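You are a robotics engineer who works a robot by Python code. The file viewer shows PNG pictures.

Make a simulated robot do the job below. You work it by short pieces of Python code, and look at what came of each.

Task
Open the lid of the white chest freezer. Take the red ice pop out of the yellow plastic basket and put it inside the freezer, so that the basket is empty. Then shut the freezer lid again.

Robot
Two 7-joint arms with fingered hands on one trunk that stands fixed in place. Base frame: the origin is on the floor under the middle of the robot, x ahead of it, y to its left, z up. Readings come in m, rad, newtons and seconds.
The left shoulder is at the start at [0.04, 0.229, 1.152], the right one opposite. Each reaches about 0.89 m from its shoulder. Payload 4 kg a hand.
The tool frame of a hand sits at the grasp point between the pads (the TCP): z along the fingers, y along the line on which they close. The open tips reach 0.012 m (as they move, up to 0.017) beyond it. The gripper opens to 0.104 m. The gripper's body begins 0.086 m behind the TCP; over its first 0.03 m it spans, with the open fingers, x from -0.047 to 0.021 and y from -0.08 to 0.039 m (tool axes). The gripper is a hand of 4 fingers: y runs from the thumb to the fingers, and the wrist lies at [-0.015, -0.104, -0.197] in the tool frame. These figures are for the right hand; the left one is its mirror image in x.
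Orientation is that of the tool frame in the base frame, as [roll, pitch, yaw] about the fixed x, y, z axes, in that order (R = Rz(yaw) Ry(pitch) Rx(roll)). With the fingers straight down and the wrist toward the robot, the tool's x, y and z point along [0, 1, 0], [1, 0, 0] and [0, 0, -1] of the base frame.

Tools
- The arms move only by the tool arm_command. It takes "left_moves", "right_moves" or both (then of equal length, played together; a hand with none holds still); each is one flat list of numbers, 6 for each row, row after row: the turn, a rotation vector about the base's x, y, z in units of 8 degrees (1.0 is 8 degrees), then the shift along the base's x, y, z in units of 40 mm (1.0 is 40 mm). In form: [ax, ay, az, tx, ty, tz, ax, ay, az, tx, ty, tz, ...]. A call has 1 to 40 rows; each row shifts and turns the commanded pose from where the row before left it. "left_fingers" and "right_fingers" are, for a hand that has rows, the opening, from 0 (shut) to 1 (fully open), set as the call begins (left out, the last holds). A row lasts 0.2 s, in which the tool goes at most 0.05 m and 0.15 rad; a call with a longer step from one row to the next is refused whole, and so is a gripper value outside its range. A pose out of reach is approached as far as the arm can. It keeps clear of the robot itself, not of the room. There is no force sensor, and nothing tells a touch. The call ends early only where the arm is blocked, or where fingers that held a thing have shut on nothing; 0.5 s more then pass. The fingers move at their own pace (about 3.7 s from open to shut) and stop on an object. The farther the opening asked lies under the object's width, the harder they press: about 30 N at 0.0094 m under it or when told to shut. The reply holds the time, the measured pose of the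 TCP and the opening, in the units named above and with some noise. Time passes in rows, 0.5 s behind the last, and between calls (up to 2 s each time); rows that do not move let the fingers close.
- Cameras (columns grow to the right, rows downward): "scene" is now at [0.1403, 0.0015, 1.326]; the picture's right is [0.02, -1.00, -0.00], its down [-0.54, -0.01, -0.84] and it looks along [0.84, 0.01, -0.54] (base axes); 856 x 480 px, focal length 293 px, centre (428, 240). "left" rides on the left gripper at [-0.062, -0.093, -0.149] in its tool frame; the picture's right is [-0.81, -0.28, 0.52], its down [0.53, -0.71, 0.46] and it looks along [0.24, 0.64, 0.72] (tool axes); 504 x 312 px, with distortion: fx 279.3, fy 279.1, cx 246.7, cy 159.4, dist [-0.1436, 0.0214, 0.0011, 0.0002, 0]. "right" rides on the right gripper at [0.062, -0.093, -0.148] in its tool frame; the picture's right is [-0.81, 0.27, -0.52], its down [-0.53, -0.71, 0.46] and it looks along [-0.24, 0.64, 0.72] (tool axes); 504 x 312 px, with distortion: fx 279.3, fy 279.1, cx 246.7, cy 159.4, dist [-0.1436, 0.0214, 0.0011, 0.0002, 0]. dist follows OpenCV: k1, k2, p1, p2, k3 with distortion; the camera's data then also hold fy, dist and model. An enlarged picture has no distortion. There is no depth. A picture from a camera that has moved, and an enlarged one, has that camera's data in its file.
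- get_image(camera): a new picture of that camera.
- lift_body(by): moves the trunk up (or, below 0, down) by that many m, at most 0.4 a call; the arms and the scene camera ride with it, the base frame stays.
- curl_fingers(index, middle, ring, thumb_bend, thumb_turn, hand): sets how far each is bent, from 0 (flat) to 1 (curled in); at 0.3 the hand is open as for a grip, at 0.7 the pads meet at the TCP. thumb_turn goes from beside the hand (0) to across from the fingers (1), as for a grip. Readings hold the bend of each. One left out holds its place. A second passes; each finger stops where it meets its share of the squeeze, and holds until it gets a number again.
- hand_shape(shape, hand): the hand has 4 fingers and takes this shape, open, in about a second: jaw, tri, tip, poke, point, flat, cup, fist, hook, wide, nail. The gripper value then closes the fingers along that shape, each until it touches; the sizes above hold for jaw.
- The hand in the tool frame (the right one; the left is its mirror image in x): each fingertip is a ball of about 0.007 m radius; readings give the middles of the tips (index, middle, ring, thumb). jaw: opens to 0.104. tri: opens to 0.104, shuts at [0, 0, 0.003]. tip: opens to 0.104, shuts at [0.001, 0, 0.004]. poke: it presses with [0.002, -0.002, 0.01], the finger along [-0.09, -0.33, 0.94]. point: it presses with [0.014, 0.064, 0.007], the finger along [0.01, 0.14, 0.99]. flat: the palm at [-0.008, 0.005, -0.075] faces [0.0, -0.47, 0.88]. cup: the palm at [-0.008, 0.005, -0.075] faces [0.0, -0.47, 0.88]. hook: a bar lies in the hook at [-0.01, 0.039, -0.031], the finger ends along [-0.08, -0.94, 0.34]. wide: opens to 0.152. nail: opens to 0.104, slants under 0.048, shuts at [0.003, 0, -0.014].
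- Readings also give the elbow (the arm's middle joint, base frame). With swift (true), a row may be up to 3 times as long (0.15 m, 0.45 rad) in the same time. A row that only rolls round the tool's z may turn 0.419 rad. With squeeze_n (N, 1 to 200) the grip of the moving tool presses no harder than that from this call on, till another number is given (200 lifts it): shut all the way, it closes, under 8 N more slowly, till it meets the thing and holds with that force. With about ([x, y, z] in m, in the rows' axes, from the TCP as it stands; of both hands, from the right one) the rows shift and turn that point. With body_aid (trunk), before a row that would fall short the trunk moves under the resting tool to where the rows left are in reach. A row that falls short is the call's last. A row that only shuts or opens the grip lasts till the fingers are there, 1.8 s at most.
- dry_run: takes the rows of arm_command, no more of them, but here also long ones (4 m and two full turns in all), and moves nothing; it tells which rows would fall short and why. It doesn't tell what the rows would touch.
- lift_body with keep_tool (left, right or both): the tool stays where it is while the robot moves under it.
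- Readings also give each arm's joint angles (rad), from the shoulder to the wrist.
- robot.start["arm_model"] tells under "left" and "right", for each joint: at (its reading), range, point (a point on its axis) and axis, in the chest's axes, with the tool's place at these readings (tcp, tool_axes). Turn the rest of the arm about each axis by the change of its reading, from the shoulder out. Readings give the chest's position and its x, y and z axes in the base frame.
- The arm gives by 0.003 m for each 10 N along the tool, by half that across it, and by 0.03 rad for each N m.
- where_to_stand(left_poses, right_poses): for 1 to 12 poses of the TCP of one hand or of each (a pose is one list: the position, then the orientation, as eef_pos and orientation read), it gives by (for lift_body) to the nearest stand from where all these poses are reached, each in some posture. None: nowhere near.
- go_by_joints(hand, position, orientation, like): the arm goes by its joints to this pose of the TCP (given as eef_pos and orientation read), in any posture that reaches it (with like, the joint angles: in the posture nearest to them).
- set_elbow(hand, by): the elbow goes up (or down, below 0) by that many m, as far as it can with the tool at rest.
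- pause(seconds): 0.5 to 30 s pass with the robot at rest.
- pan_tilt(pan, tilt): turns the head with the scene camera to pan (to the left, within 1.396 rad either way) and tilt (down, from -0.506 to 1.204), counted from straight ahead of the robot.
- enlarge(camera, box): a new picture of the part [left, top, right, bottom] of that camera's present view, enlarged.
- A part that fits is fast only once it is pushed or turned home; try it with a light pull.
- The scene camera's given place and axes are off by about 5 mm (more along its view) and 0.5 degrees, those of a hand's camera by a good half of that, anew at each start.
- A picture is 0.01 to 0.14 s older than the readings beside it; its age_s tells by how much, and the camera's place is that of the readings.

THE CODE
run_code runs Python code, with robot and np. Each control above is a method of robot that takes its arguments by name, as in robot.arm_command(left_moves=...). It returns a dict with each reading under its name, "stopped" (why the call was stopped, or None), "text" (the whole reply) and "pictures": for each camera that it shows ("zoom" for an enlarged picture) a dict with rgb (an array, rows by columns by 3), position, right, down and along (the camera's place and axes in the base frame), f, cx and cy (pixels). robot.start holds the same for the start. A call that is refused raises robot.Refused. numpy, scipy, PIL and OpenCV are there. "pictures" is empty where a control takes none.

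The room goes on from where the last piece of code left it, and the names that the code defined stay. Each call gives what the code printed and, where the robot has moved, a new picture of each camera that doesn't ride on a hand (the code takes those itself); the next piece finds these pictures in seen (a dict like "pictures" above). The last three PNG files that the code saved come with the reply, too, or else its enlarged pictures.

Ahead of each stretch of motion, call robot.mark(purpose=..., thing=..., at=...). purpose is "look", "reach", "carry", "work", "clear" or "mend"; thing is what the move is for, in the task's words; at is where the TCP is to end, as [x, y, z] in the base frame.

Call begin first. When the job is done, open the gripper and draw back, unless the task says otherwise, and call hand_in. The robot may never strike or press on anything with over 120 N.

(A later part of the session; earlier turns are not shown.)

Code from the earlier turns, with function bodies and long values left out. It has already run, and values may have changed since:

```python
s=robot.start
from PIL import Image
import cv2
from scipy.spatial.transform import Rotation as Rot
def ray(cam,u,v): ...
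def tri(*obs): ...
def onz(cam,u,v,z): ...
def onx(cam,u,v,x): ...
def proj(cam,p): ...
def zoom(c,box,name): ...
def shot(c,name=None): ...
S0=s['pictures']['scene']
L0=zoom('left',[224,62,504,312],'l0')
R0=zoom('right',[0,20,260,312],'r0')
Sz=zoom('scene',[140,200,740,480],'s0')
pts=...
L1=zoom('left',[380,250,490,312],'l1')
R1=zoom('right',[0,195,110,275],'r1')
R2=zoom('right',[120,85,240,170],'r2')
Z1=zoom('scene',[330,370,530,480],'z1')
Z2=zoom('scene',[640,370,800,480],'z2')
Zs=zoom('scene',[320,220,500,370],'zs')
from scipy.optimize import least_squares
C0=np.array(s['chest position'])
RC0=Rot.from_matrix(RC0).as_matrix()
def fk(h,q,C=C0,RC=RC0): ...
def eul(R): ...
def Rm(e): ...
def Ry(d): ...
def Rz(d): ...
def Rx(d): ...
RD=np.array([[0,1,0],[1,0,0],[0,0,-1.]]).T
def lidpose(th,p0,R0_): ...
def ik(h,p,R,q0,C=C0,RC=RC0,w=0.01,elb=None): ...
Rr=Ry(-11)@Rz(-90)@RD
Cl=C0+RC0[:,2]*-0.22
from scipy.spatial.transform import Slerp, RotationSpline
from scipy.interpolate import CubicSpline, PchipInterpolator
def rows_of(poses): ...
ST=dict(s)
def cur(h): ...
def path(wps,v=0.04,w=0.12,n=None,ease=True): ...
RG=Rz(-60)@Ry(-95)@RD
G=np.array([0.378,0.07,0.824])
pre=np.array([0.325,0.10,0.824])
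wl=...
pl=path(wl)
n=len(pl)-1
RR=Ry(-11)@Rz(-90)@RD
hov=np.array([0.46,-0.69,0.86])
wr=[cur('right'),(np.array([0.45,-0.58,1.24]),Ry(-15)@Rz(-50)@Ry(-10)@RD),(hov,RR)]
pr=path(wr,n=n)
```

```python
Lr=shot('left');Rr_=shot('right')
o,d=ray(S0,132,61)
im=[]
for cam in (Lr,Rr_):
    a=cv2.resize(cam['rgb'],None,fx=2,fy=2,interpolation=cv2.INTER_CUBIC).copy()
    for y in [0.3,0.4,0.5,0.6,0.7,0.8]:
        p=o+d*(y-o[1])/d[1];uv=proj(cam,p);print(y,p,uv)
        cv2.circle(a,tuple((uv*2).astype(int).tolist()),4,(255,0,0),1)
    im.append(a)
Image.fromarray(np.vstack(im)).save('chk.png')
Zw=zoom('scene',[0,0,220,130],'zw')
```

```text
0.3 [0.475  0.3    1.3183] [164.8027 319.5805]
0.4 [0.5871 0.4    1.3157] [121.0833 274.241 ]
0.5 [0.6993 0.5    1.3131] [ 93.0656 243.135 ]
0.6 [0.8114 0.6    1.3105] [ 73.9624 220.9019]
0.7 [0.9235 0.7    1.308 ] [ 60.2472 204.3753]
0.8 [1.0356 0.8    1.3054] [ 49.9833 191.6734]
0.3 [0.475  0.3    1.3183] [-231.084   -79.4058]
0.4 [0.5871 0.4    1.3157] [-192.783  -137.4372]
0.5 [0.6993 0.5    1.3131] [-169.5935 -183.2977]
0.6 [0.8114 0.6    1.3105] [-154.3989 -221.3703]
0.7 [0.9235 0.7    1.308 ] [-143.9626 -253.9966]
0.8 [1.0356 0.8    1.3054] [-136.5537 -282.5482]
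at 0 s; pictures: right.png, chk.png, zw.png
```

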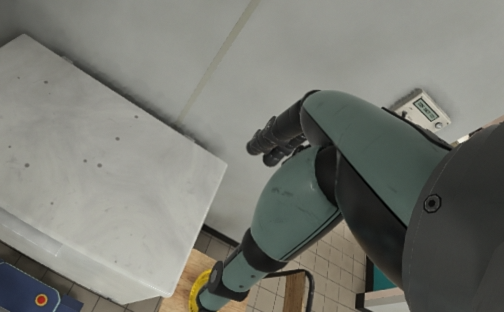

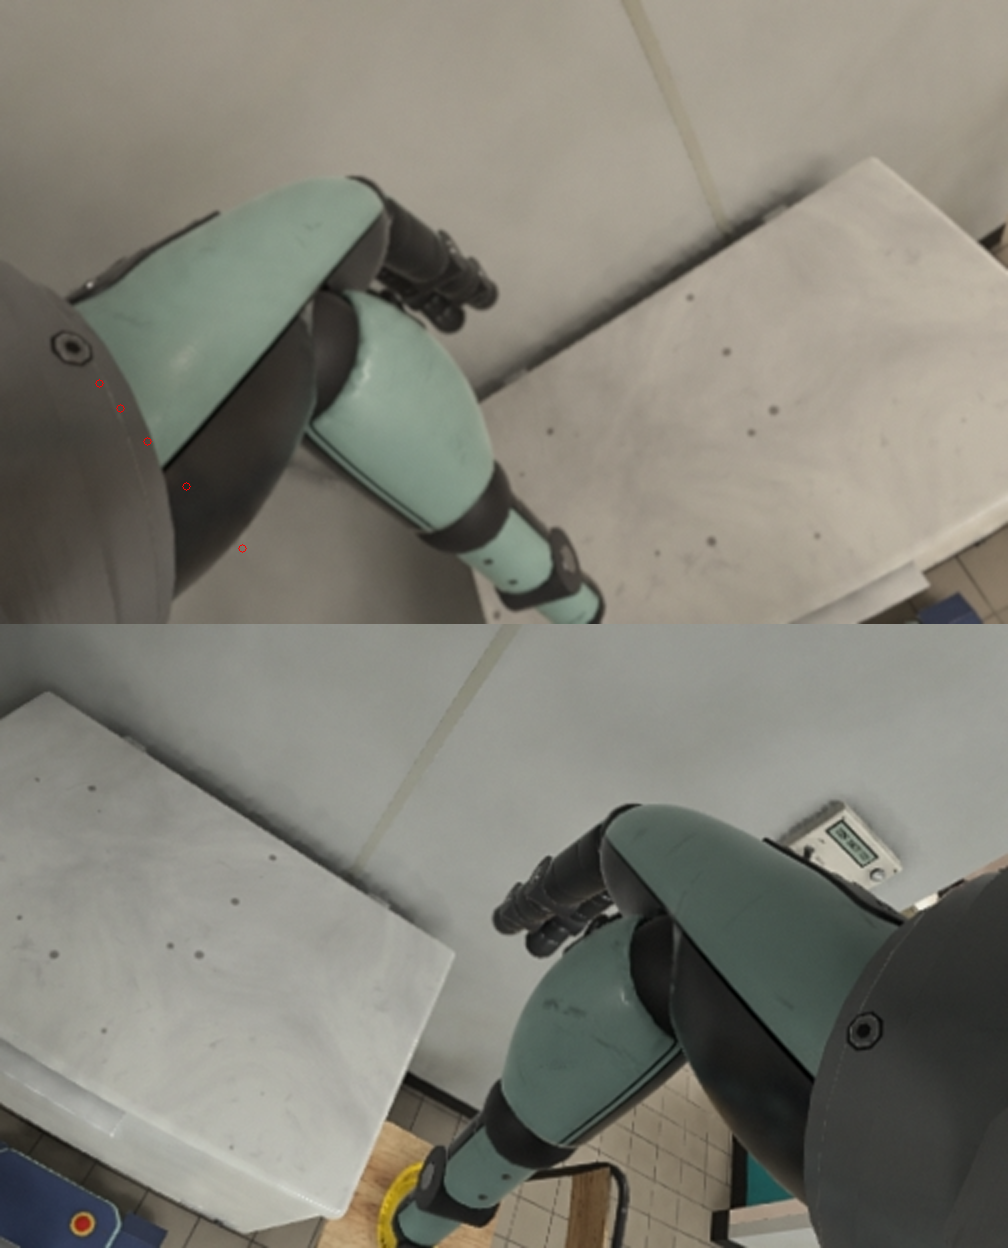

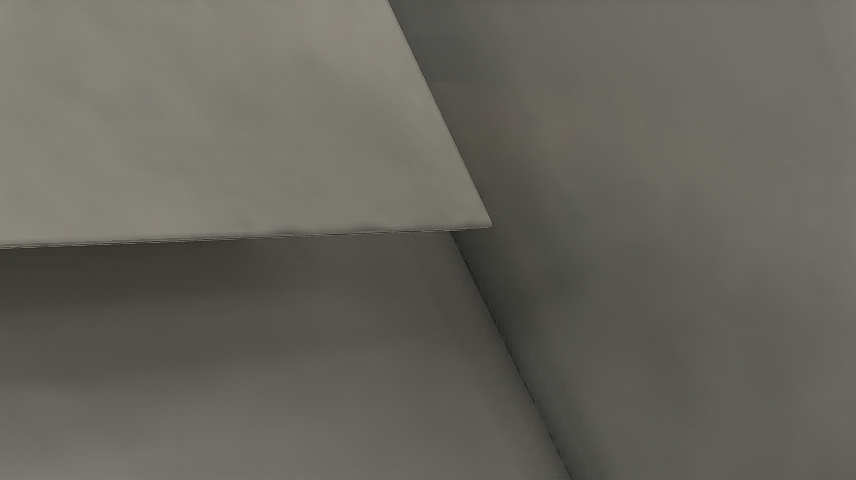

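```python
robot.mark(purpose='look',thing='room for the left elbow beside the freezer',at=s['left_eef_pos'])
r=robot.pan_tilt(pan=0.8,tilt=0.4);ST.update(r)
S1=shot('scene','s1');print({a:b for a,b in S1.items() if a!='rgb'})
o,d=ray(Zw,492,226)
for y in [0.4,0.5,0.6,0.7,0.8]:
    p=o+d*(y-o[1])/d[1];print(p,proj(S1,p))
```

```text
{'position': array([0.1147, 0.0687, 1.3413]), 'right': array([ 0.7169, -0.6971, -0.0096]), 'down': array([-0.2834, -0.2788, -0.9176]), 'along': array([ 0.637 ,  0.6605, -0.3974]), 'f': 293.0, 'cx': 428.0, 'cy': 240.0, 'age_s': 0.019}
[0.5888 0.4    1.3155] [488.2483 127.9884]
[0.7014 0.5    1.3128] [480.58   126.1105]
[0.814  0.6    1.3102] [475.5439 124.8772]
[0.9265 0.7    1.3076] [471.9833 124.0052]
[1.0391 0.8    1.3049] [469.3326 123.3561]
at 2 s; pictures: scene, s1.png
```

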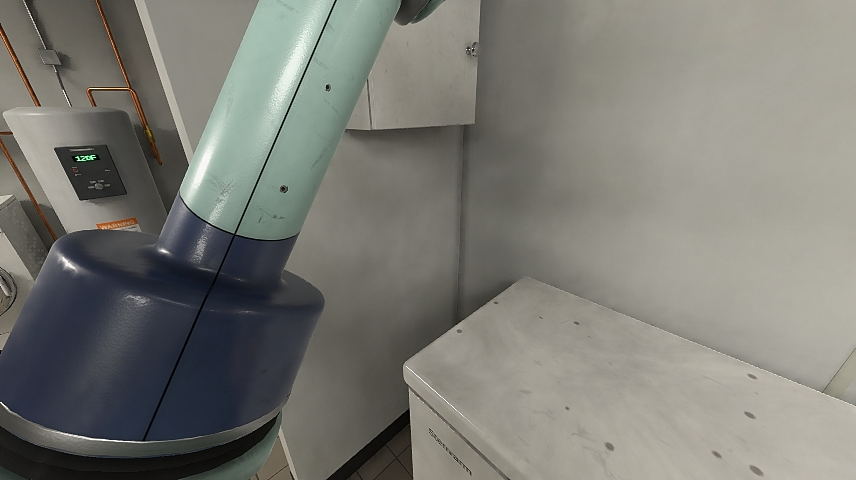

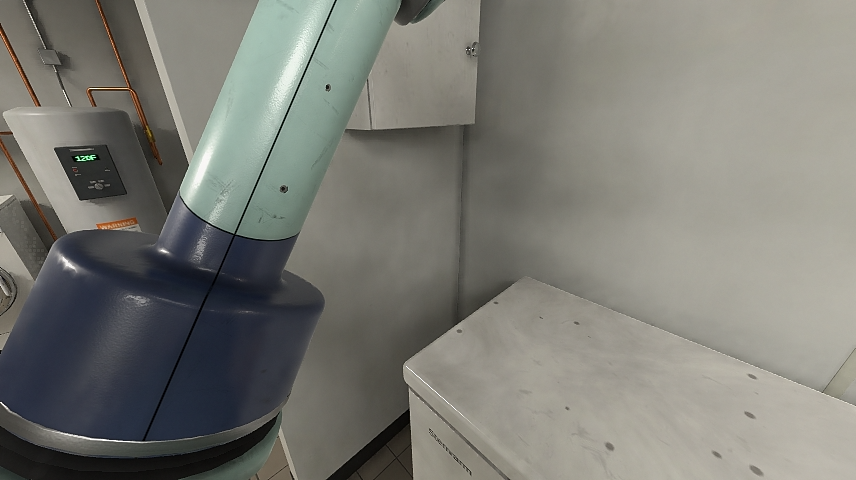

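```python
Zl=zoom('scene',[390,260,800,480],'zl')
def do(**k):
    r=robot.arm_command(**k);ST.update(r)
    print('t',r['t'],'stopped',r['stopped'])
    for h in ('left','right'):print(h,r[h+'_eef_pos'],r[h+'_orientation'],r[h+'_finger_gap'],'q',r[h+'_joint angles'],'elbow',r[h+'_elbow'])
    print('chest',r['chest position'],r['chest axes'][2])
    return r
robot.mark(purpose='reach',thing='freezer lid handle',at=pre.tolist())
r=robot.pan_tilt(pan=-0.1,tilt=0.68);ST.update(r)
wl[0]=cur('left');wr[0]=cur('right')
wl[1]=(np.array([0.515,0.06,1.25]),Rz(-45)@Ry(-68)@RD);wl[2]=(np.array([0.375,0.095,1.03]),RG)
pl=path(wl);pr=path(wr,n=len(pl)-1)
t=robot.dry_run(left_moves=rows_of(pl),right_moves=rows_of(pr))['text'];print(t)
if t.startswith('every'):
    r=do(left_moves=rows_of(pl),right_moves=rows_of(pr))
    print(r['text'])
    L2=shot('left');R4=shot('right')
```

```text
every row is in reach
left fingertips at the last pose, as now bent (base frame): [[0.317, 0.099, 0.882], [0.332, 0.107, 0.883], [0.345, 0.119, 0.883], [0.327, 0.094, 0.765]]
right fingertips at the last pose, as now bent (base frame): [[0.465, -0.747, 0.859], [0.448, -0.748, 0.854], [0.431, -0.748, 0.855], [0.459, -0.63, 0.858]]
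t 9.7 stopped None
left [0.3218, 0.0999, 0.8232] [1.483, 0.004, 0.523] 0.1037 q [-0.379, 0.271, -0.154, 1.674, -0.422, 1.325, 0.838] elbow [-0.0541, 0.3149, 0.8319]
right [0.459, -0.6909, 0.8619] [3.14, -0.195, -0.001] 0.1039 q [-0.723, 1.702, 0.335, 1.571, 0.937, -1.136, 1.995] elbow [0.0967, -0.573, 1.1775]
chest [0.0149, 0.0002, 1.1514] [0.0131, 0.0, 0.9999]
t: 9.7
left_eef_pos: [0.3218, 0.0999, 0.8232]
left_orientation: [1.483, 0.004, 0.523]
left_finger_gap: 0.1037
left_shape: jaw
left_bend: [0.3, 0.3, 0.3, 0.3, 0.97]
left_fingertips: [[-0.0055, 0.058, 0.0029], [0.0102, 0.0595, 0.004], [0.0285, 0.0602, 0.0005], [0.0003, -0.0592, 0.0024]]
left_joint angles: [-0.379, 0.271, -0.154, 1.674, -0.422, 1.325, 0.838]
left_elbow: [-0.0541, 0.3149, 0.8319]
right_eef_pos: [0.459, -0.6909, 0.8619]
right_orientation: [3.14, -0.195, -0.001]
right_finger_gap: 0.1039
right_shape: jaw
right_bend: [0.3, 0.3, 0.3, 0.3, 0.97]
right_fingertips: [[0.0059, 0.059, 0.0036], [-0.0112, 0.0588, 0.0047], [-0.0287, 0.059, 0.0002], [0.0001, -0.0586, 0.0022]]
right_joint angles: [-0.723, 1.702, 0.335, 1.571, 0.937, -1.136, 1.995]
right_elbow: [0.0967, -0.573, 1.1775]
left joints allow a turn about the tool's z of: [4.712, -0.349]
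right joints allow a turn about the tool's z of: [1.047, -1.222]
trunk travel left (down, up): [-0.358, 0.149]
chest position: [0.0149, 0.0002, 1.1514]
chest axes: [[0.9999, 0.0, -0.0131], [0.0, 1.0, 0.0], [0.0131, 0.0, 0.9999]]
head pan, tilt: [-0.098, 0.681]
at 10 s; pictures: scene, zl.png, left.png, right.png
```

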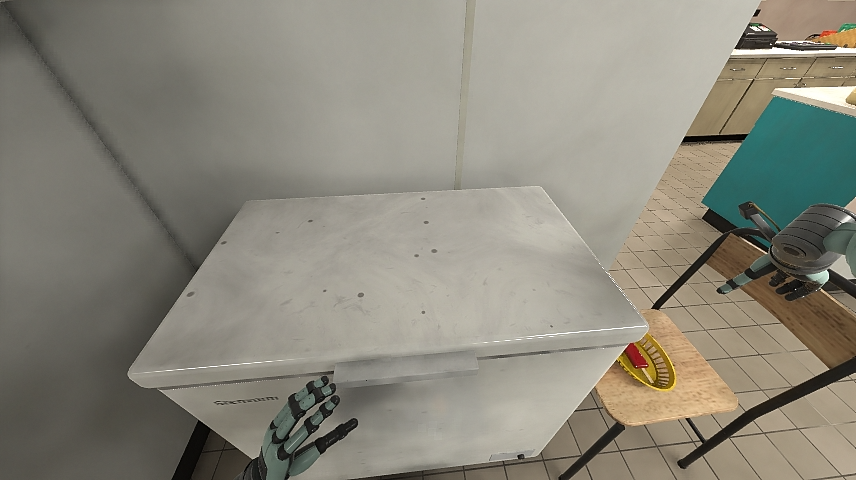

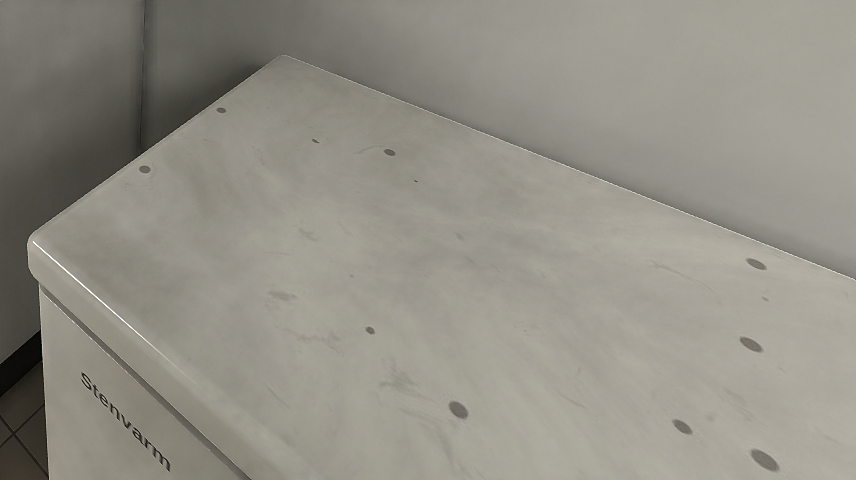

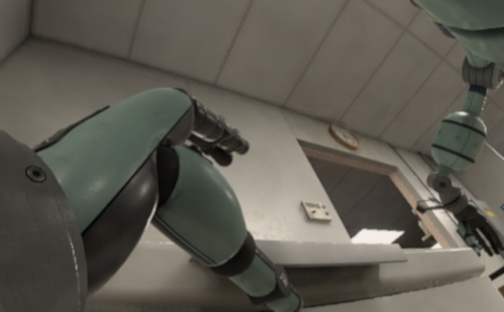

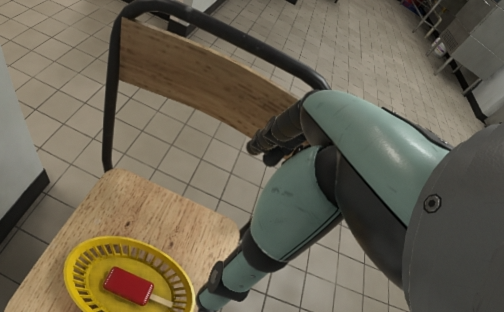

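```python
def big(p,name,k=2,gain=1.0):
    a=np.clip(p['rgb'].astype(float)*gain,0,255).astype(np.uint8)
    Image.fromarray(cv2.resize(a,None,fx=k,fy=k,interpolation=cv2.INTER_CUBIC)).save(name+'.png')
def zoomb(c,box,name,gain=1.0):
    p=robot.enlarge(camera=c,box=box)['pictures']['zoom'];big(p,name,2,gain);return p
L3=zoomb('left',[150,215,280,300],'l3',1.6)
L4=zoomb('left',[330,220,450,300],'l4',1.6)
Z5=zoom('scene',[280,335,500,460],'z5')
```

```text
at 10 s; pictures: l3.png, l4.png, z5.png
```

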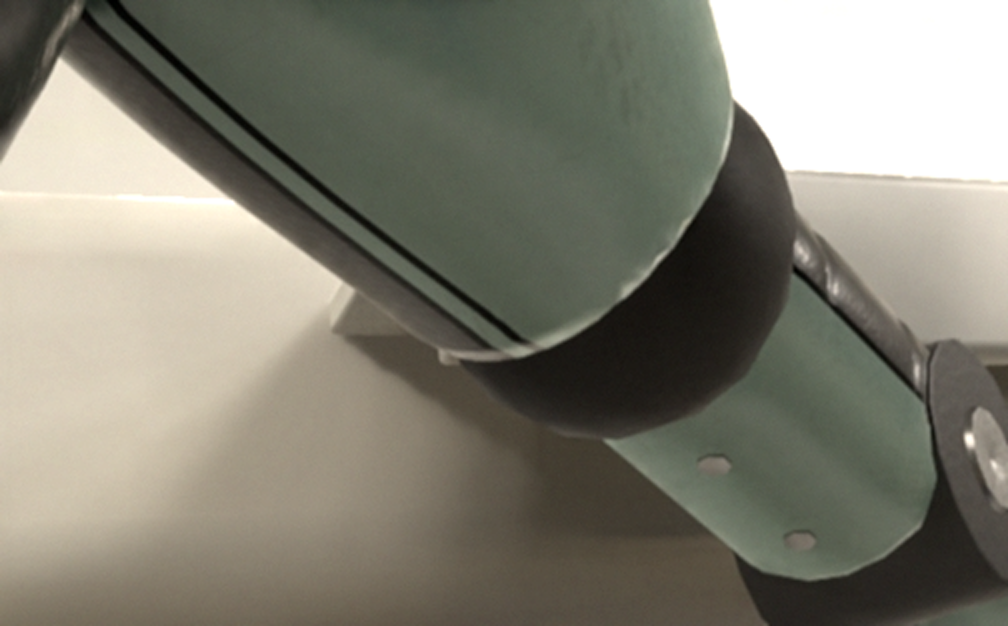

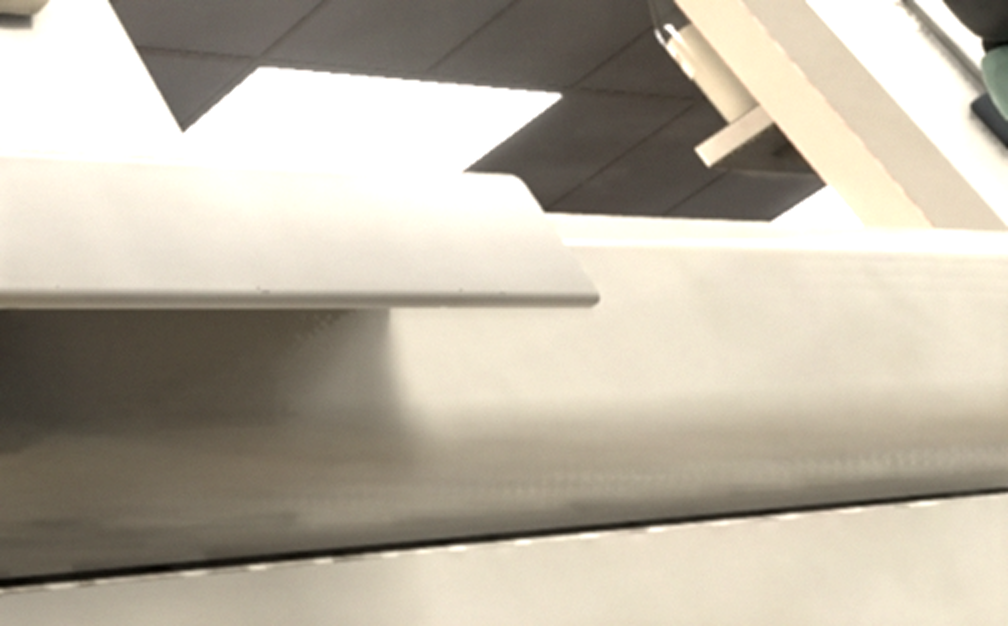

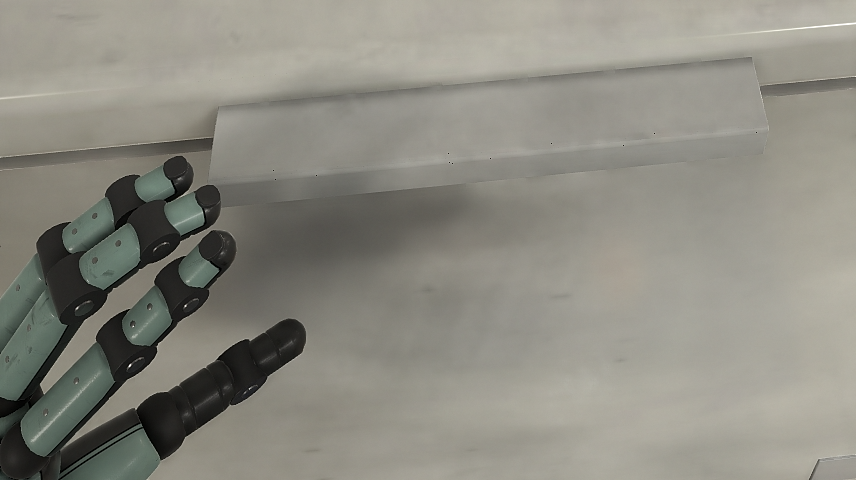

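```python
print('lip bottom R',tri((L4,299,149),(Z5,765,152)),'lip top R',tri((L4,260,88),(Z5,769,131)))
p,R=cur('left')
for t_,uv in zip(ST['left_fingertips'],[(217,249),(204,203),(176,174),(289,335)]):print(p+R@t_,proj(Z5,p+R@t_),uv)
def ony(cam,u,v,y):
    o,d=ray(cam,u,v);return o+d*(y-o[1])/d[1]
for y in [0.118,0.122,0.126]:print('root left bottom',ony(L3,165.5,166.5,y),'lip inner',ony(L3,220,181,y))
for x in [0.364,0.368]:print('lip',onx(L4,299,149,x),onx(L4,260,88,x),onx(L4,0,149,x),onx(L3,490,175,x),onx(L3,490,90,x), 'inner',onx(L3,220,181,x+.004))
for x in [0.396,0.40]:print('root',onx(L3,165.5,166.5,x),'lid top',onx(L4,400,110,x+.002),'body top',onx(L4,250,271,x+.003))
print(L3['position'])
Z6=zoom('scene',[700,230,856,320],'z6')
p,R=cur('right')
for t_ in ST['right_fingertips']:print(p+R@t_,proj(Z6,p+R@t_))
Z7=zoom('scene',[580,320,720,400],'z7')
R5=zoomb('right',[55,225,205,312],'r5')
```

```text
lip bottom R (array([ 0.3647, -0.1211,  0.8075]), [0.00368049421400519, 0.0036804942140052704]) lip top R (array([ 0.3635, -0.1205,  0.8291]), [0.003963705389157523, 0.0039637053891574715])
[0.3161 0.0992 0.8813] [227.0696 255.5451] (217, 249)
[0.3302 0.1062 0.8828] [212.225  215.5339] (204, 203)
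[0.3443 0.1184 0.8831] [184.6839 180.1003] (176, 174)
[0.3256 0.0934 0.7644] [296.2431 342.6684] (289, 335)
root left bottom [0.3894 0.118  0.8222] lip inner [0.3608 0.118  0.8037]
root left bottom [0.3786 0.122  0.8163] lip inner [0.3516 0.122  0.7988]
root left bottom [0.3678 0.126  0.8104] lip inner [0.3424 0.126  0.7939]
lip [ 0.364  -0.1275  0.8078] [ 0.364  -0.1297  0.8305] [0.364  0.0071 0.8069] [0.364  0.0508 0.8072] [0.364  0.042  0.8297] inner [0.368  0.1149 0.8075]
lip [ 0.368  -0.1352  0.81  ] [ 0.368  -0.1374  0.8333] [0.368  0.0027 0.8091] [0.368  0.0475 0.8093] [0.368  0.0384 0.8324] inner [0.372  0.1131 0.8097]
root [0.396  0.1156 0.8259] lid top [ 0.398  -0.2954  0.8464] body top [ 0.399  -0.1187  0.7837]
root [0.4    0.1141 0.8281] lid top [ 0.402  -0.3051  0.849 ] body top [ 0.403  -0.1249  0.785 ]
[0.199  0.1884 0.7178]
[ 0.4654 -0.7499  0.8596] [408.3898 297.7773]
[ 0.4488 -0.7497  0.8552] [442.8127 338.7571]
[ 0.4308 -0.7499  0.8562] [494.9775 374.919 ]
[ 0.4596 -0.6323  0.8597] [140.1824 332.4159]
at 10 s; pictures: z6.png, z7.png, r5.png
```

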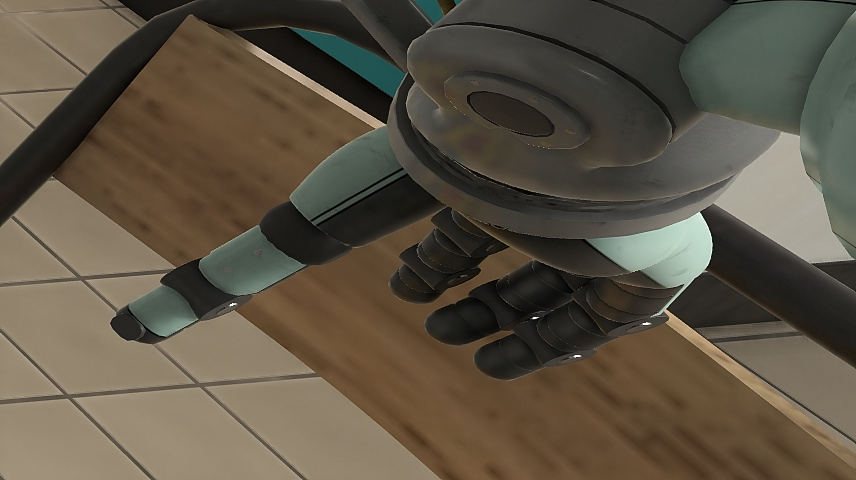

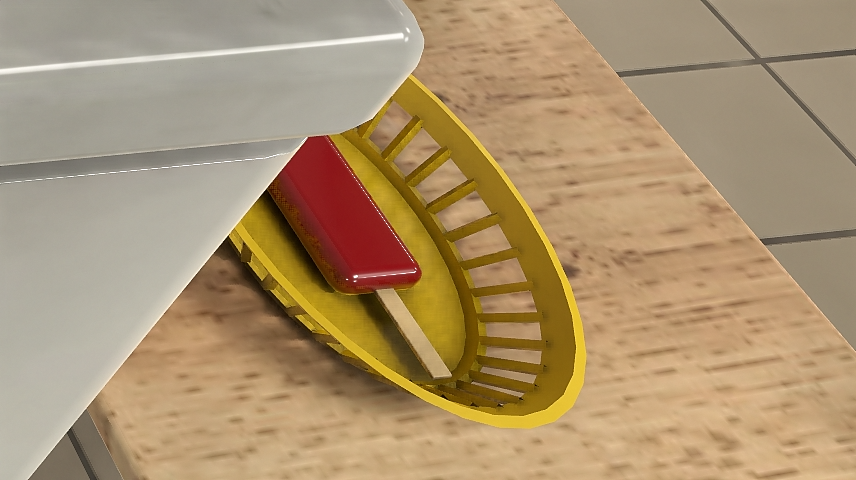

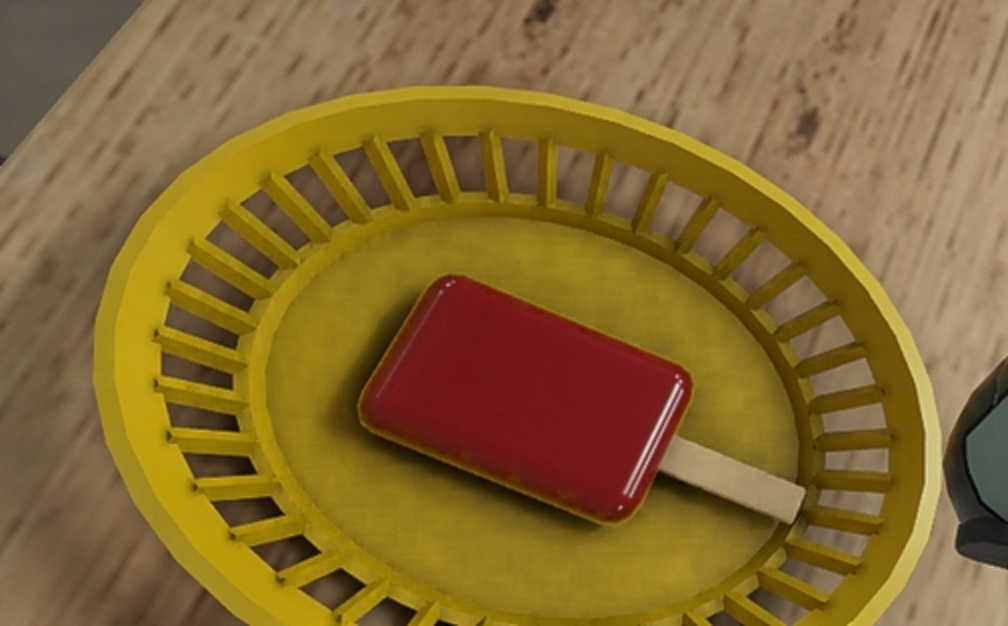

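```python
def corr(cam,e):
    c=dict(cam);B=np.array([cam['right'],cam['down'],cam['along']]).T
    B2=B@Rot.from_rotvec(e[:3]).as_matrix()
    c['position']=cam['position']+B@e[3:];c['right'],c['down'],c['along']=B2.T
    return c
OBS={}
def add(n,k,cam,u,v,sig):OBS.setdefault(n,[]).append((k,cam,u,v,sig))
for k,(a,b,c) in pts.items():
    if k=='a':continue
    add(k,0,Sz,*a,1);add(k,1,L0,*b,1);add(k,2,R0,*c,1)
for k,uv in dict(a=(574,64),b=(580,141.5),c=(603,239),d=(544.5,249.5),e=(358,367),f=(558,447)).items():add(k,0,Zs,*uv,2.5)
for k,uv in dict(a=(756,263.5),b=(751,344.5),c=(765,460),d=(682.5,427),e=(458,410)).items():add(k,0,Zl,*uv,2)
add('a',2,R2,97,120,2.5);add('b',2,R2,26,199,2.5);add('a',1,L0,276,108.5,1)
add('f',1,L1,114,83,3);add('f',2,R1,268,34,3)
for k,c,uv in [(0,Z1,(742,170)),(1,L1,(323,147)),(2,R1,(305,174)),(0,Z5,(752,57))]:add('rootR',k,c,*uv,3)
for k,c,uv in [(0,Z1,(759,264)),(1,L1,(366,203)),(2,R1,(273,214)),(0,Z5,(769,131)),(1,L4,(260,88))]:add('liptopR',k,c,*uv,3.5)
for k,c,uv in [(0,Z1,(753,296)),(0,Z5,(765,152)),(1,L4,(299,149))]:add('lipbotR',k,c,*uv,3)
for k,c,uv in [(0,Z7,(442,377)),(0,Z2,(388,434)),(2,R5,(399,253))]:add('stickend',k,c,*uv,3)
for k,c,uv in [(0,Z7,(384,291)),(0,Z2,(330,347)),(2,R5,(333.5,227))]:add('stickroot',k,c,*uv,4)
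for k,c,uv in [(0,Z7,(572,270)),(0,Z2,(500,350)),(2,R5,(404,62))]:add('knot',k,c,*uv,5)
KN=[]
p,R=cur('left')
for t_,uv in zip(ST['left_fingertips'],[(217,249),(204,203),(176,174),(289,335)]):KN.append((0,Z5,uv,p+R@t_,3.5))
for t_,uv in zip(ST['left_fingertips'],[(241,147),(224.5,158)]):KN.append((1,L2,uv,p+R@t_,1.5))
p,R=cur('right')
for t_,uv in zip(ST['right_fingertips'],[(414,283),(451,324),(501,359),(135,324)]):KN.append((0,Z6,uv,p+R@t_,5))
for t_,uv in zip(ST['right_fingertips'],[(254.5,147),(271,159)]):KN.append((2,R4,uv,p+R@t_,1.5))
def bundle():
    names=list(OBS);x0=np.r_[np.zeros(18),np.concatenate([tri(*[(c,u,v) for k,c,u,v,sg in OBS[n]])[0] for n in names])]
    def res(x):
        E=x[:18].reshape(3,6);P=x[18:].reshape(-1,3);r=[]
        r+=list(E[0]/[.007,.007,.007,.004,.004,.007])+list(E[1]/[.004,.004,.004,.002,.002,.003])+list(E[2]/[.004,.004,.004,.002,.002,.003])
        for n,p in zip(names,P):
            for k,c,u,v,sg in OBS[n]:r+=list((proj(corr(c,E[k]),p)-[u,v])/sg)
        for k,c,uv,p,sg in KN:r+=list((proj(corr(c,E[k]),p)-uv)/sg)
        zs=np.array([P[names.index(n)][2] for n in 'abcdef']);r+=list((zs-zs.mean())/0.0007)
        return np.array(r)
    o=least_squares(res,x0,loss='soft_l1',x_scale=0.005)
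    print('rms',np.sqrt((o.fun**2).mean()),np.abs(o.fun).max())
    return o.x[:18].reshape(3,6),dict(zip(names,o.x[18:].reshape(-1,3)))
E,PT=bundle();print(E)
for k,v in PT.items():print(k,v)
zt=PT['c'][2]
print('back edge',onz(corr(Zs,E[0]),400,40.5,zt-.002),onz(corr(R2,E[2]),200,141,zt-.008),'hinge',onz(corr(R2,E[2]),295,196,zt-.02))
xl=PT['lipbotR'][0];xr=PT['rootR'][0]
print(onx(corr(L3,E[1]),490,175,xl),onx(corr(L3,E[1]),165.5,166.5,xr),ony(corr(L3,E[1]),165.5,166.5,.118),ony(corr(L3,E[1]),220,181,.118),onx(corr(L4,E[1]),250,271,xr+.002),onx(corr(Z1,E[0]),800,222,xr+.002),onx(corr(Z1,E[0]),116,159,xr))
```

```text
rms 0.45117378889450105 1.88422054041921
[[-0.0019  0.0006  0.0005  0.0025  0.0042  0.0049]
 [-0.0048 -0.0034  0.0034 -0.0036 -0.0009 -0.0001]
 [-0.0018  0.0008  0.0025  0.0009 -0.     -0.0027]]
b [ 0.752  -0.0688  0.8513]
c [ 0.6388 -0.0772  0.8512]
d [ 0.6271 -0.0351  0.8513]
e [0.524  0.0834 0.8512]
f [ 0.4709 -0.0368  0.8511]
a [ 0.8687 -0.071   0.8513]
rootR [ 0.3971 -0.1198  0.8316]
liptopR [ 0.3645 -0.1199  0.829 ]
lipbotR [ 0.3648 -0.1204  0.8072]
stickend [ 0.4482 -0.6814  0.4673]
stickroot [ 0.49   -0.681   0.4677]
knot [ 0.4948 -0.7889  0.4576]
back edge [0.9115 0.0938 0.8492] [ 0.9203 -0.1571  0.8432] hinge [ 0.936  -0.2681  0.8312]
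[0.3648 0.056  0.8072] [0.3971 0.1201 0.8262] [0.4029 0.118  0.8293] [0.3721 0.118  0.8096] [ 0.3991 -0.1101  0.783 ] [ 0.3991 -0.149   0.7893] [0.3971 0.1194 0.8322]
at 10 s; pictures: none, as the robot has not moved
```

```python
G=np.array([0.3775,0.07,0.824])
robot.mark(purpose='reach',thing='freezer lid handle',at=G.tolist())
r=robot.hand_shape(shape='tri',hand='left');ST.update(r);print(r['left_fingertips'],r['left_bend'])
r=do(left_moves=rows_of(path([cur('left'),(G,RG)],v=0.018)),left_fingers=0.6)
p,R=cur('left');print(r['left_bend'],[p+R@t for t in r['left_fingertips']])
Z8=zoom('scene',[300,315,460,415],'z8');L5=zoomb('left',[170,120,400,300],'l5',1.4)
```

```text
[[-0.0095, 0.0581, 0.0031], [0.0095, 0.059, 0.0037], [0.025, -0.0066, -0.049], [0.0003, -0.0592, 0.0024]] [0.31, 0.3, 0.91, 0.3, 0.97]
t 12.4 stopped None
left [0.3754, 0.0796, 0.8262] [1.477, -0.003, 0.533] 0.0624 q [-0.229, 0.229, -0.197, 1.583, -0.438, 1.265, 0.845] elbow [-0.0111, 0.3005, 0.8155]
right [0.4573, -0.6893, 0.8625] [3.139, -0.195, -0.001] 0.1039 q [-0.724, 1.702, 0.335, 1.571, 0.937, -1.134, 1.995] elbow [0.0967, -0.573, 1.1775]
chest [0.0148, 0.0014, 1.1525] [0.0122, 0.0021, 0.9999]
[0.46, 0.46, 0.97, 0.47, 1.0] [array([0.3674, 0.0745, 0.8647]), array([0.3833, 0.084 , 0.8644]), array([0.3678, 0.1413, 0.8132]), array([0.3784, 0.0733, 0.7855])]
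at 12 s; pictures: scene, z8.png, l5.png
```

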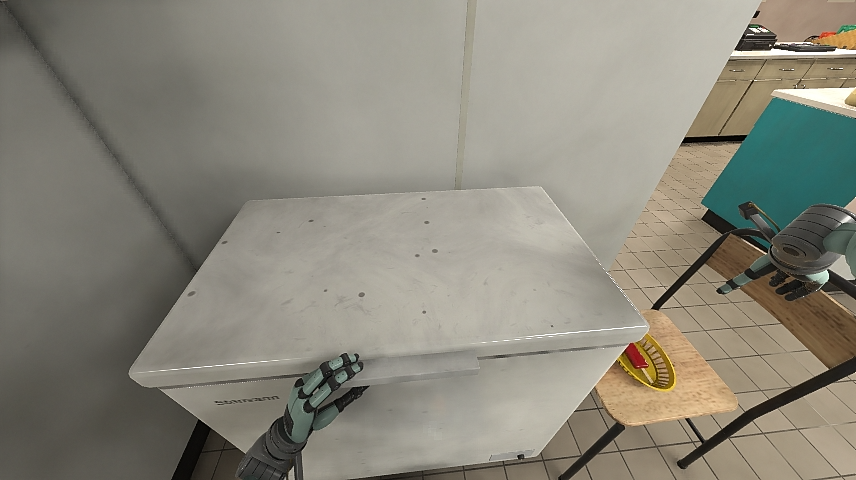

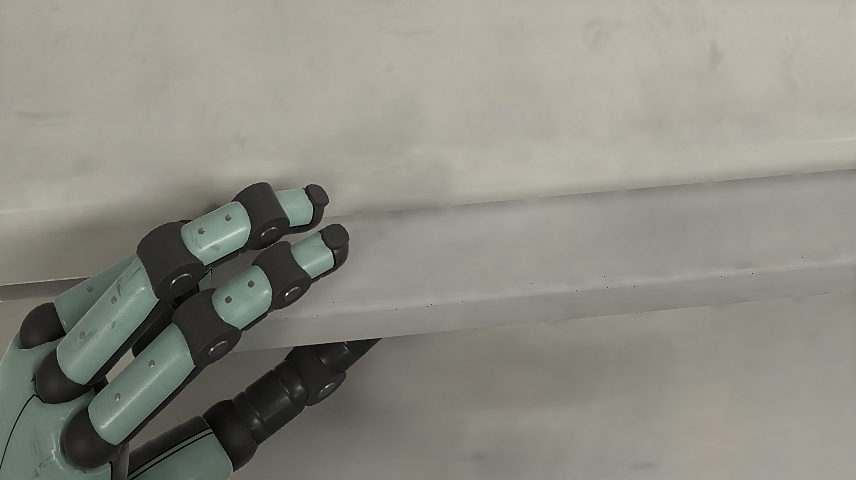

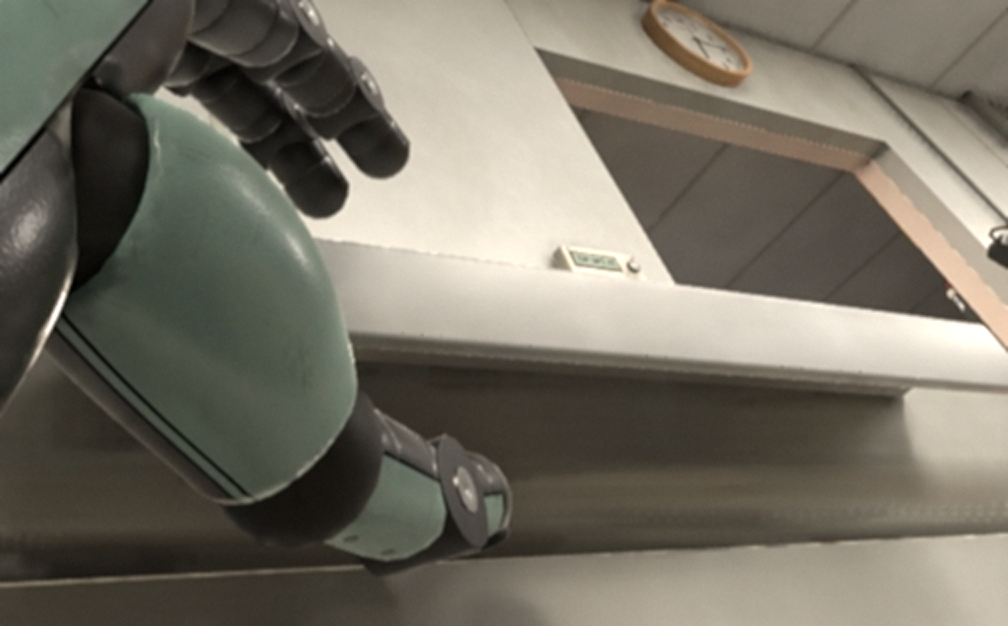

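```python
G2=G+[0.0025,0.015,0]
robot.mark(purpose='mend',thing='freezer lid handle',at=G2.tolist())
r=do(left_moves=rows_of(path([(G,RG),(G2,RG)],n=2)),left_fingers=0.45)
p,R=cur('left');print(r['left_bend'],[p+R@t for t in r['left_fingertips']])
Z8=zoom('scene',[300,315,460,415],'z8');L5=zoomb('left',[170,120,400,300],'l5',1.4)
Z9=zoom('scene',[280,335,500,460],'z9')
print([proj(corr(Z9,E[0]),PT[k]) for k in ['rootR','liptopR','lipbotR']])
```

```text
t 13.3 stopped None
left [0.3799, 0.085, 0.8244] [1.481, -0.002, 0.523] 0.0441 q [-0.215, 0.243, -0.194, 1.569, -0.429, 1.278, 0.859] elbow [-0.0034, 0.3067, 0.8146]
right [0.4584, -0.6894, 0.8604] [3.14, -0.195, -0.001] 0.1039 q [-0.723, 1.7, 0.335, 1.571, 0.937, -1.136, 1.995] elbow [0.0967, -0.573, 1.1775]
chest [0.0151, 0.0001, 1.1525] [0.013, 0.0003, 0.9999]
[0.53, 0.54, 0.96, 0.55, 1.0] [array([0.3744, 0.0796, 0.8541]), array([0.3873, 0.0897, 0.8527]), array([0.3741, 0.1452, 0.8129]), array([0.3812, 0.0808, 0.7985])]
[array([753.1166,  57.0966]), array([769.2554, 129.4084]), array([764.7846, 152.2406])]
at 13 s; pictures: scene, z8.png, l5.png, z9.png
```

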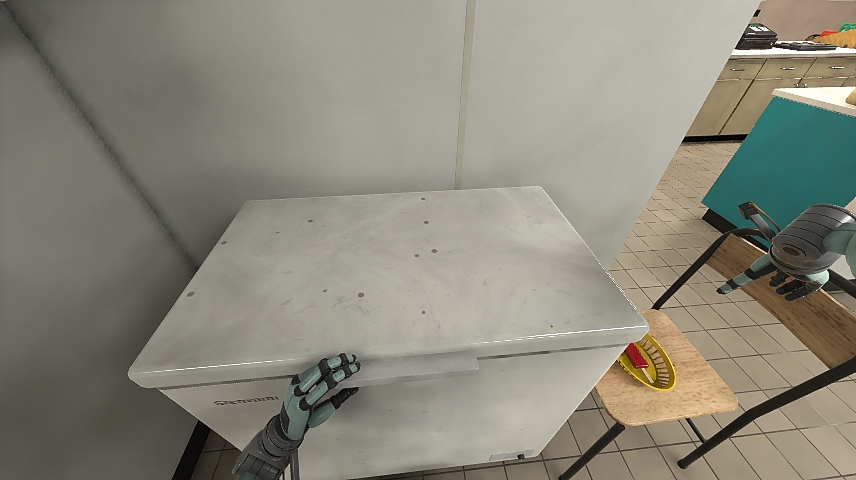

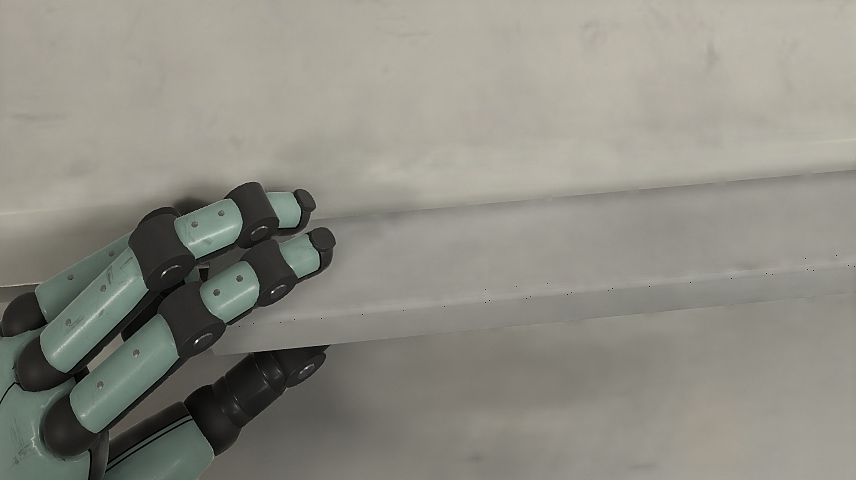

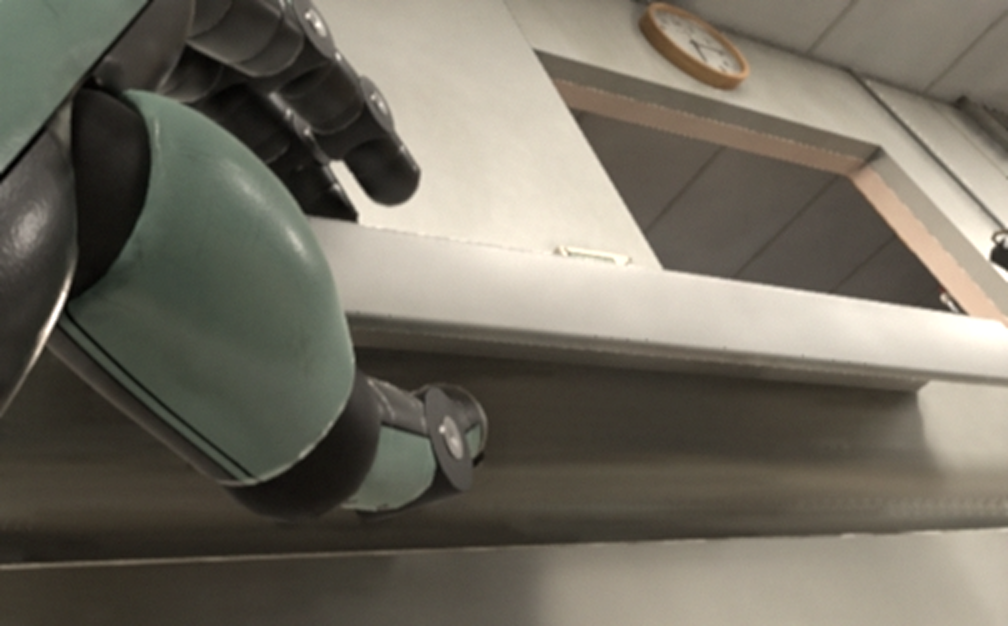

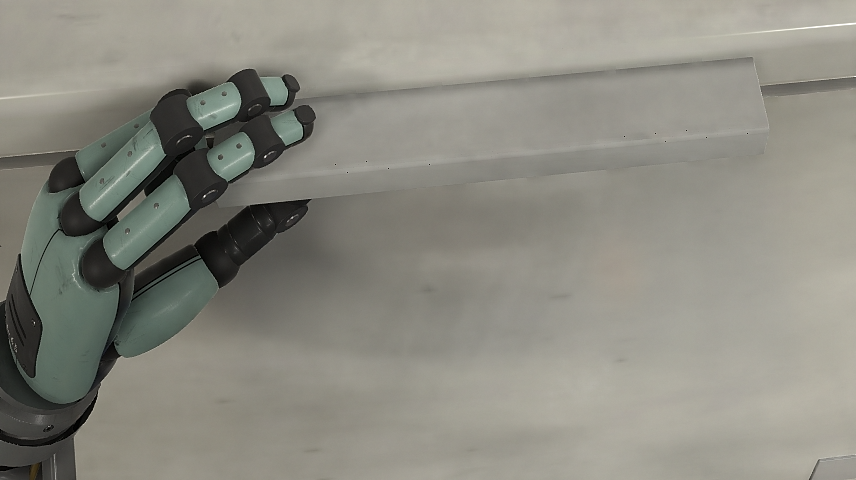

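```python
robot.mark(purpose='reach',thing='freezer lid handle',at=G2.tolist())
r=do(left_moves=[0]*6,left_fingers=0.0,squeeze_n=30)
p,R=cur('left');print(r['left_bend'],[p+R@t for t in r['left_fingertips']])
Z8=zoom('scene',[300,315,460,415],'z8');L5=zoomb('left',[170,120,400,300],'l5',1.4)
print(r['text'])
```

```text
t 15.6 stopped None
left [0.3823, 0.0842, 0.8252] [1.454, -0.008, 0.516] 0.0089 q [-0.197, 0.232, -0.199, 1.539, -0.421, 1.312, 0.85] elbow [0.0011, 0.3024, 0.8183]
right [0.4587, -0.6915, 0.8603] [3.14, -0.193, -0.001] 0.1039 q [-0.721, 1.7, 0.335, 1.573, 0.937, -1.136, 1.993] elbow [0.0954, -0.5677, 1.1728]
chest [0.0161, -0.0003, 1.1517] [0.0142, -0.0001, 0.9999]
[0.69, 0.69, 0.99, 0.66, 1.0] [array([0.3735, 0.0772, 0.835 ]), array([0.3916, 0.0878, 0.8349]), array([0.3747, 0.148 , 0.811 ]), array([0.3858, 0.0855, 0.8212])]
t: 15.6
left_eef_pos: [0.3823, 0.0842, 0.8252]
left_orientation: [1.454, -0.008, 0.516]
left_finger_gap: 0.0089
left_shape: tri
left_bend: [0.69, 0.69, 0.99, 0.66, 1.0]
left_fingertips: [[-0.011, 0.0096, 0.0029], [0.0099, 0.0094, 0.0026], [0.0247, -0.0074, -0.0605], [0.0037, -0.0041, 0.0001]]
left_joint angles: [-0.197, 0.232, -0.199, 1.539, -0.421, 1.312, 0.85]
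left_elbow: [0.0011, 0.3024, 0.8183]
right_eef_pos: [0.4587, -0.6915, 0.8603]
right_orientation: [3.14, -0.193, -0.001]
right_finger_gap: 0.1039
right_shape: jaw
right_bend: [0.3, 0.3, 0.3, 0.3, 0.97]
right_fingertips: [[0.0059, 0.059, 0.0036], [-0.0112, 0.0588, 0.0047], [-0.0287, 0.059, 0.0002], [0.0001, -0.0586, 0.0022]]
right_joint angles: [-0.721, 1.7, 0.335, 1.573, 0.937, -1.136, 1.993]
right_elbow: [0.0954, -0.5677, 1.1728]
left joints allow a turn about the tool's z of: [4.538, -0.349]
trunk travel left (down, up): [-0.358, 0.149]
chest position: [0.0161, -0.0003, 1.1517]
chest axes: [[0.9999, 0.0001, -0.0142], [-0.0001, 1.0, 0.0001], [0.0142, -0.0001, 0.9999]]
head pan, tilt: [-0.098, 0.681]
at 16 s; pictures: scene, z8.png, l5.png
```

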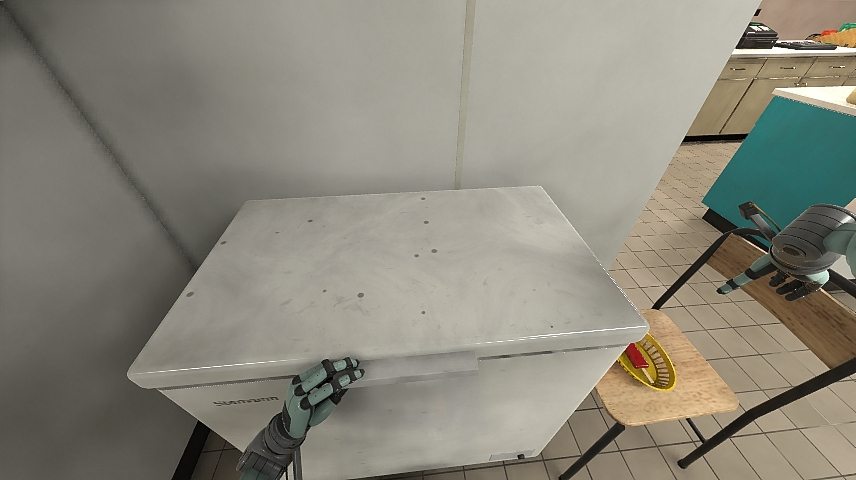

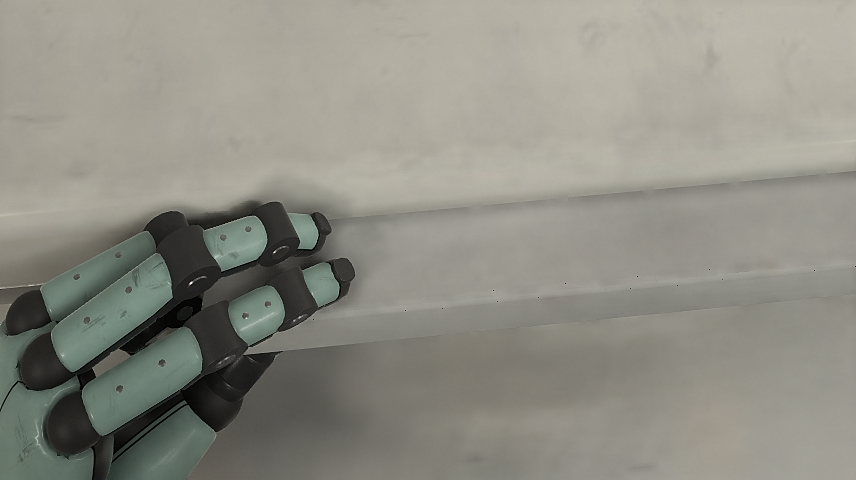

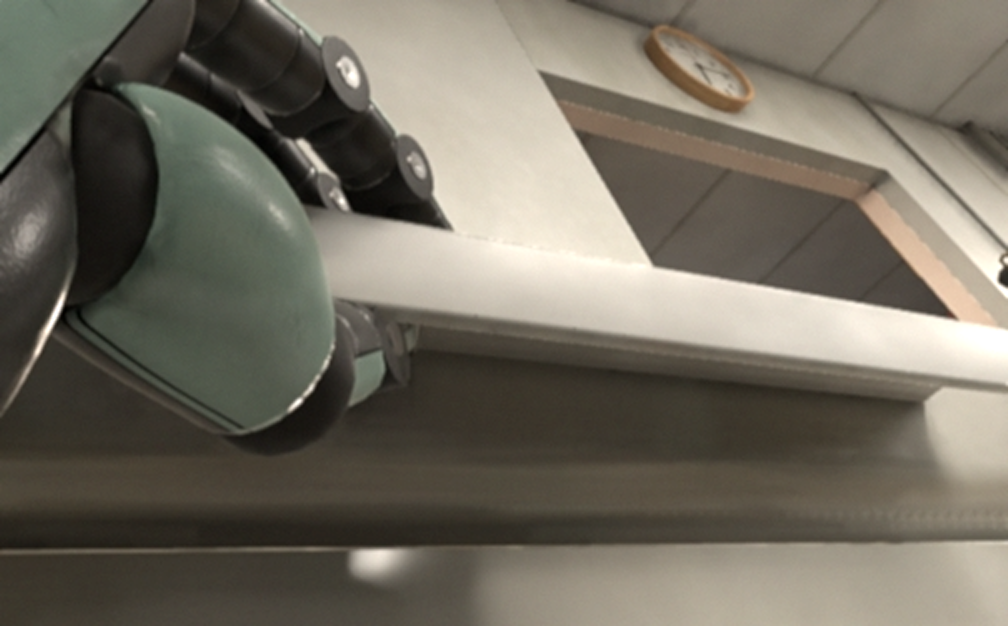

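```python
Za=zoom('scene',[290,180,570,340],'za')
H=np.array([0.928,0,0.80]);G3=np.array([0.382,0.085,0.8245])
ps=[(G2,RG)]+[lidpose(t,G3,RG) for t in [0.6,1.5,3,5,7.5,10.5,13.5,16.3,18]]
robot.mark(purpose='work',thing='freezer lid',at=ps[-1][0].tolist())
r=do(left_moves=rows_of(ps));CMDL=ps[-1]
def dev(th):
    p,R=cur('left');print('dev in lid axes',Ry(th).T@(p-CMDL[0]),'rot',Rot.from_matrix(R@CMDL[1].T).as_rotvec(),ST['left_bend'],ST['left_fingertips'])
dev(18)
Zb=zoom('scene',[260,150,600,340],'zb');L5=zoomb('left',[170,120,400,300],'l5',1.4)
```

```text
t 17.9 stopped None
left [0.4178, 0.0836, 0.9938] [1.609, 0.251, 0.526] 0.011 q [-0.194, 0.44, -0.209, 2.18, -0.443, 0.508, 1.325] elbow [0.0107, 0.369, 0.8358]
right [0.4587, -0.6908, 0.8598] [3.14, -0.195, -0.001] 0.1039 q [-0.724, 1.702, 0.335, 1.571, 0.937, -1.134, 1.997] elbow [0.099, -0.5681, 1.1767]
chest [0.0157, -0.0001, 1.1516] [0.0134, 0.0001, 0.9999]
dev in lid axes [ 0.0009 -0.0014  0.0022] rot [-0.0194 -0.0347 -0.0104] [0.7, 0.7, 1.0, 0.67, 1.0] [[-0.0043, 0.0074, 0.0025], [0.0085, 0.008, 0.0017], [0.0248, -0.003, -0.0656], [0.0031, -0.0057, -0.0006]]
at 18 s; pictures: scene, za.png, zb.png, l5.png
```

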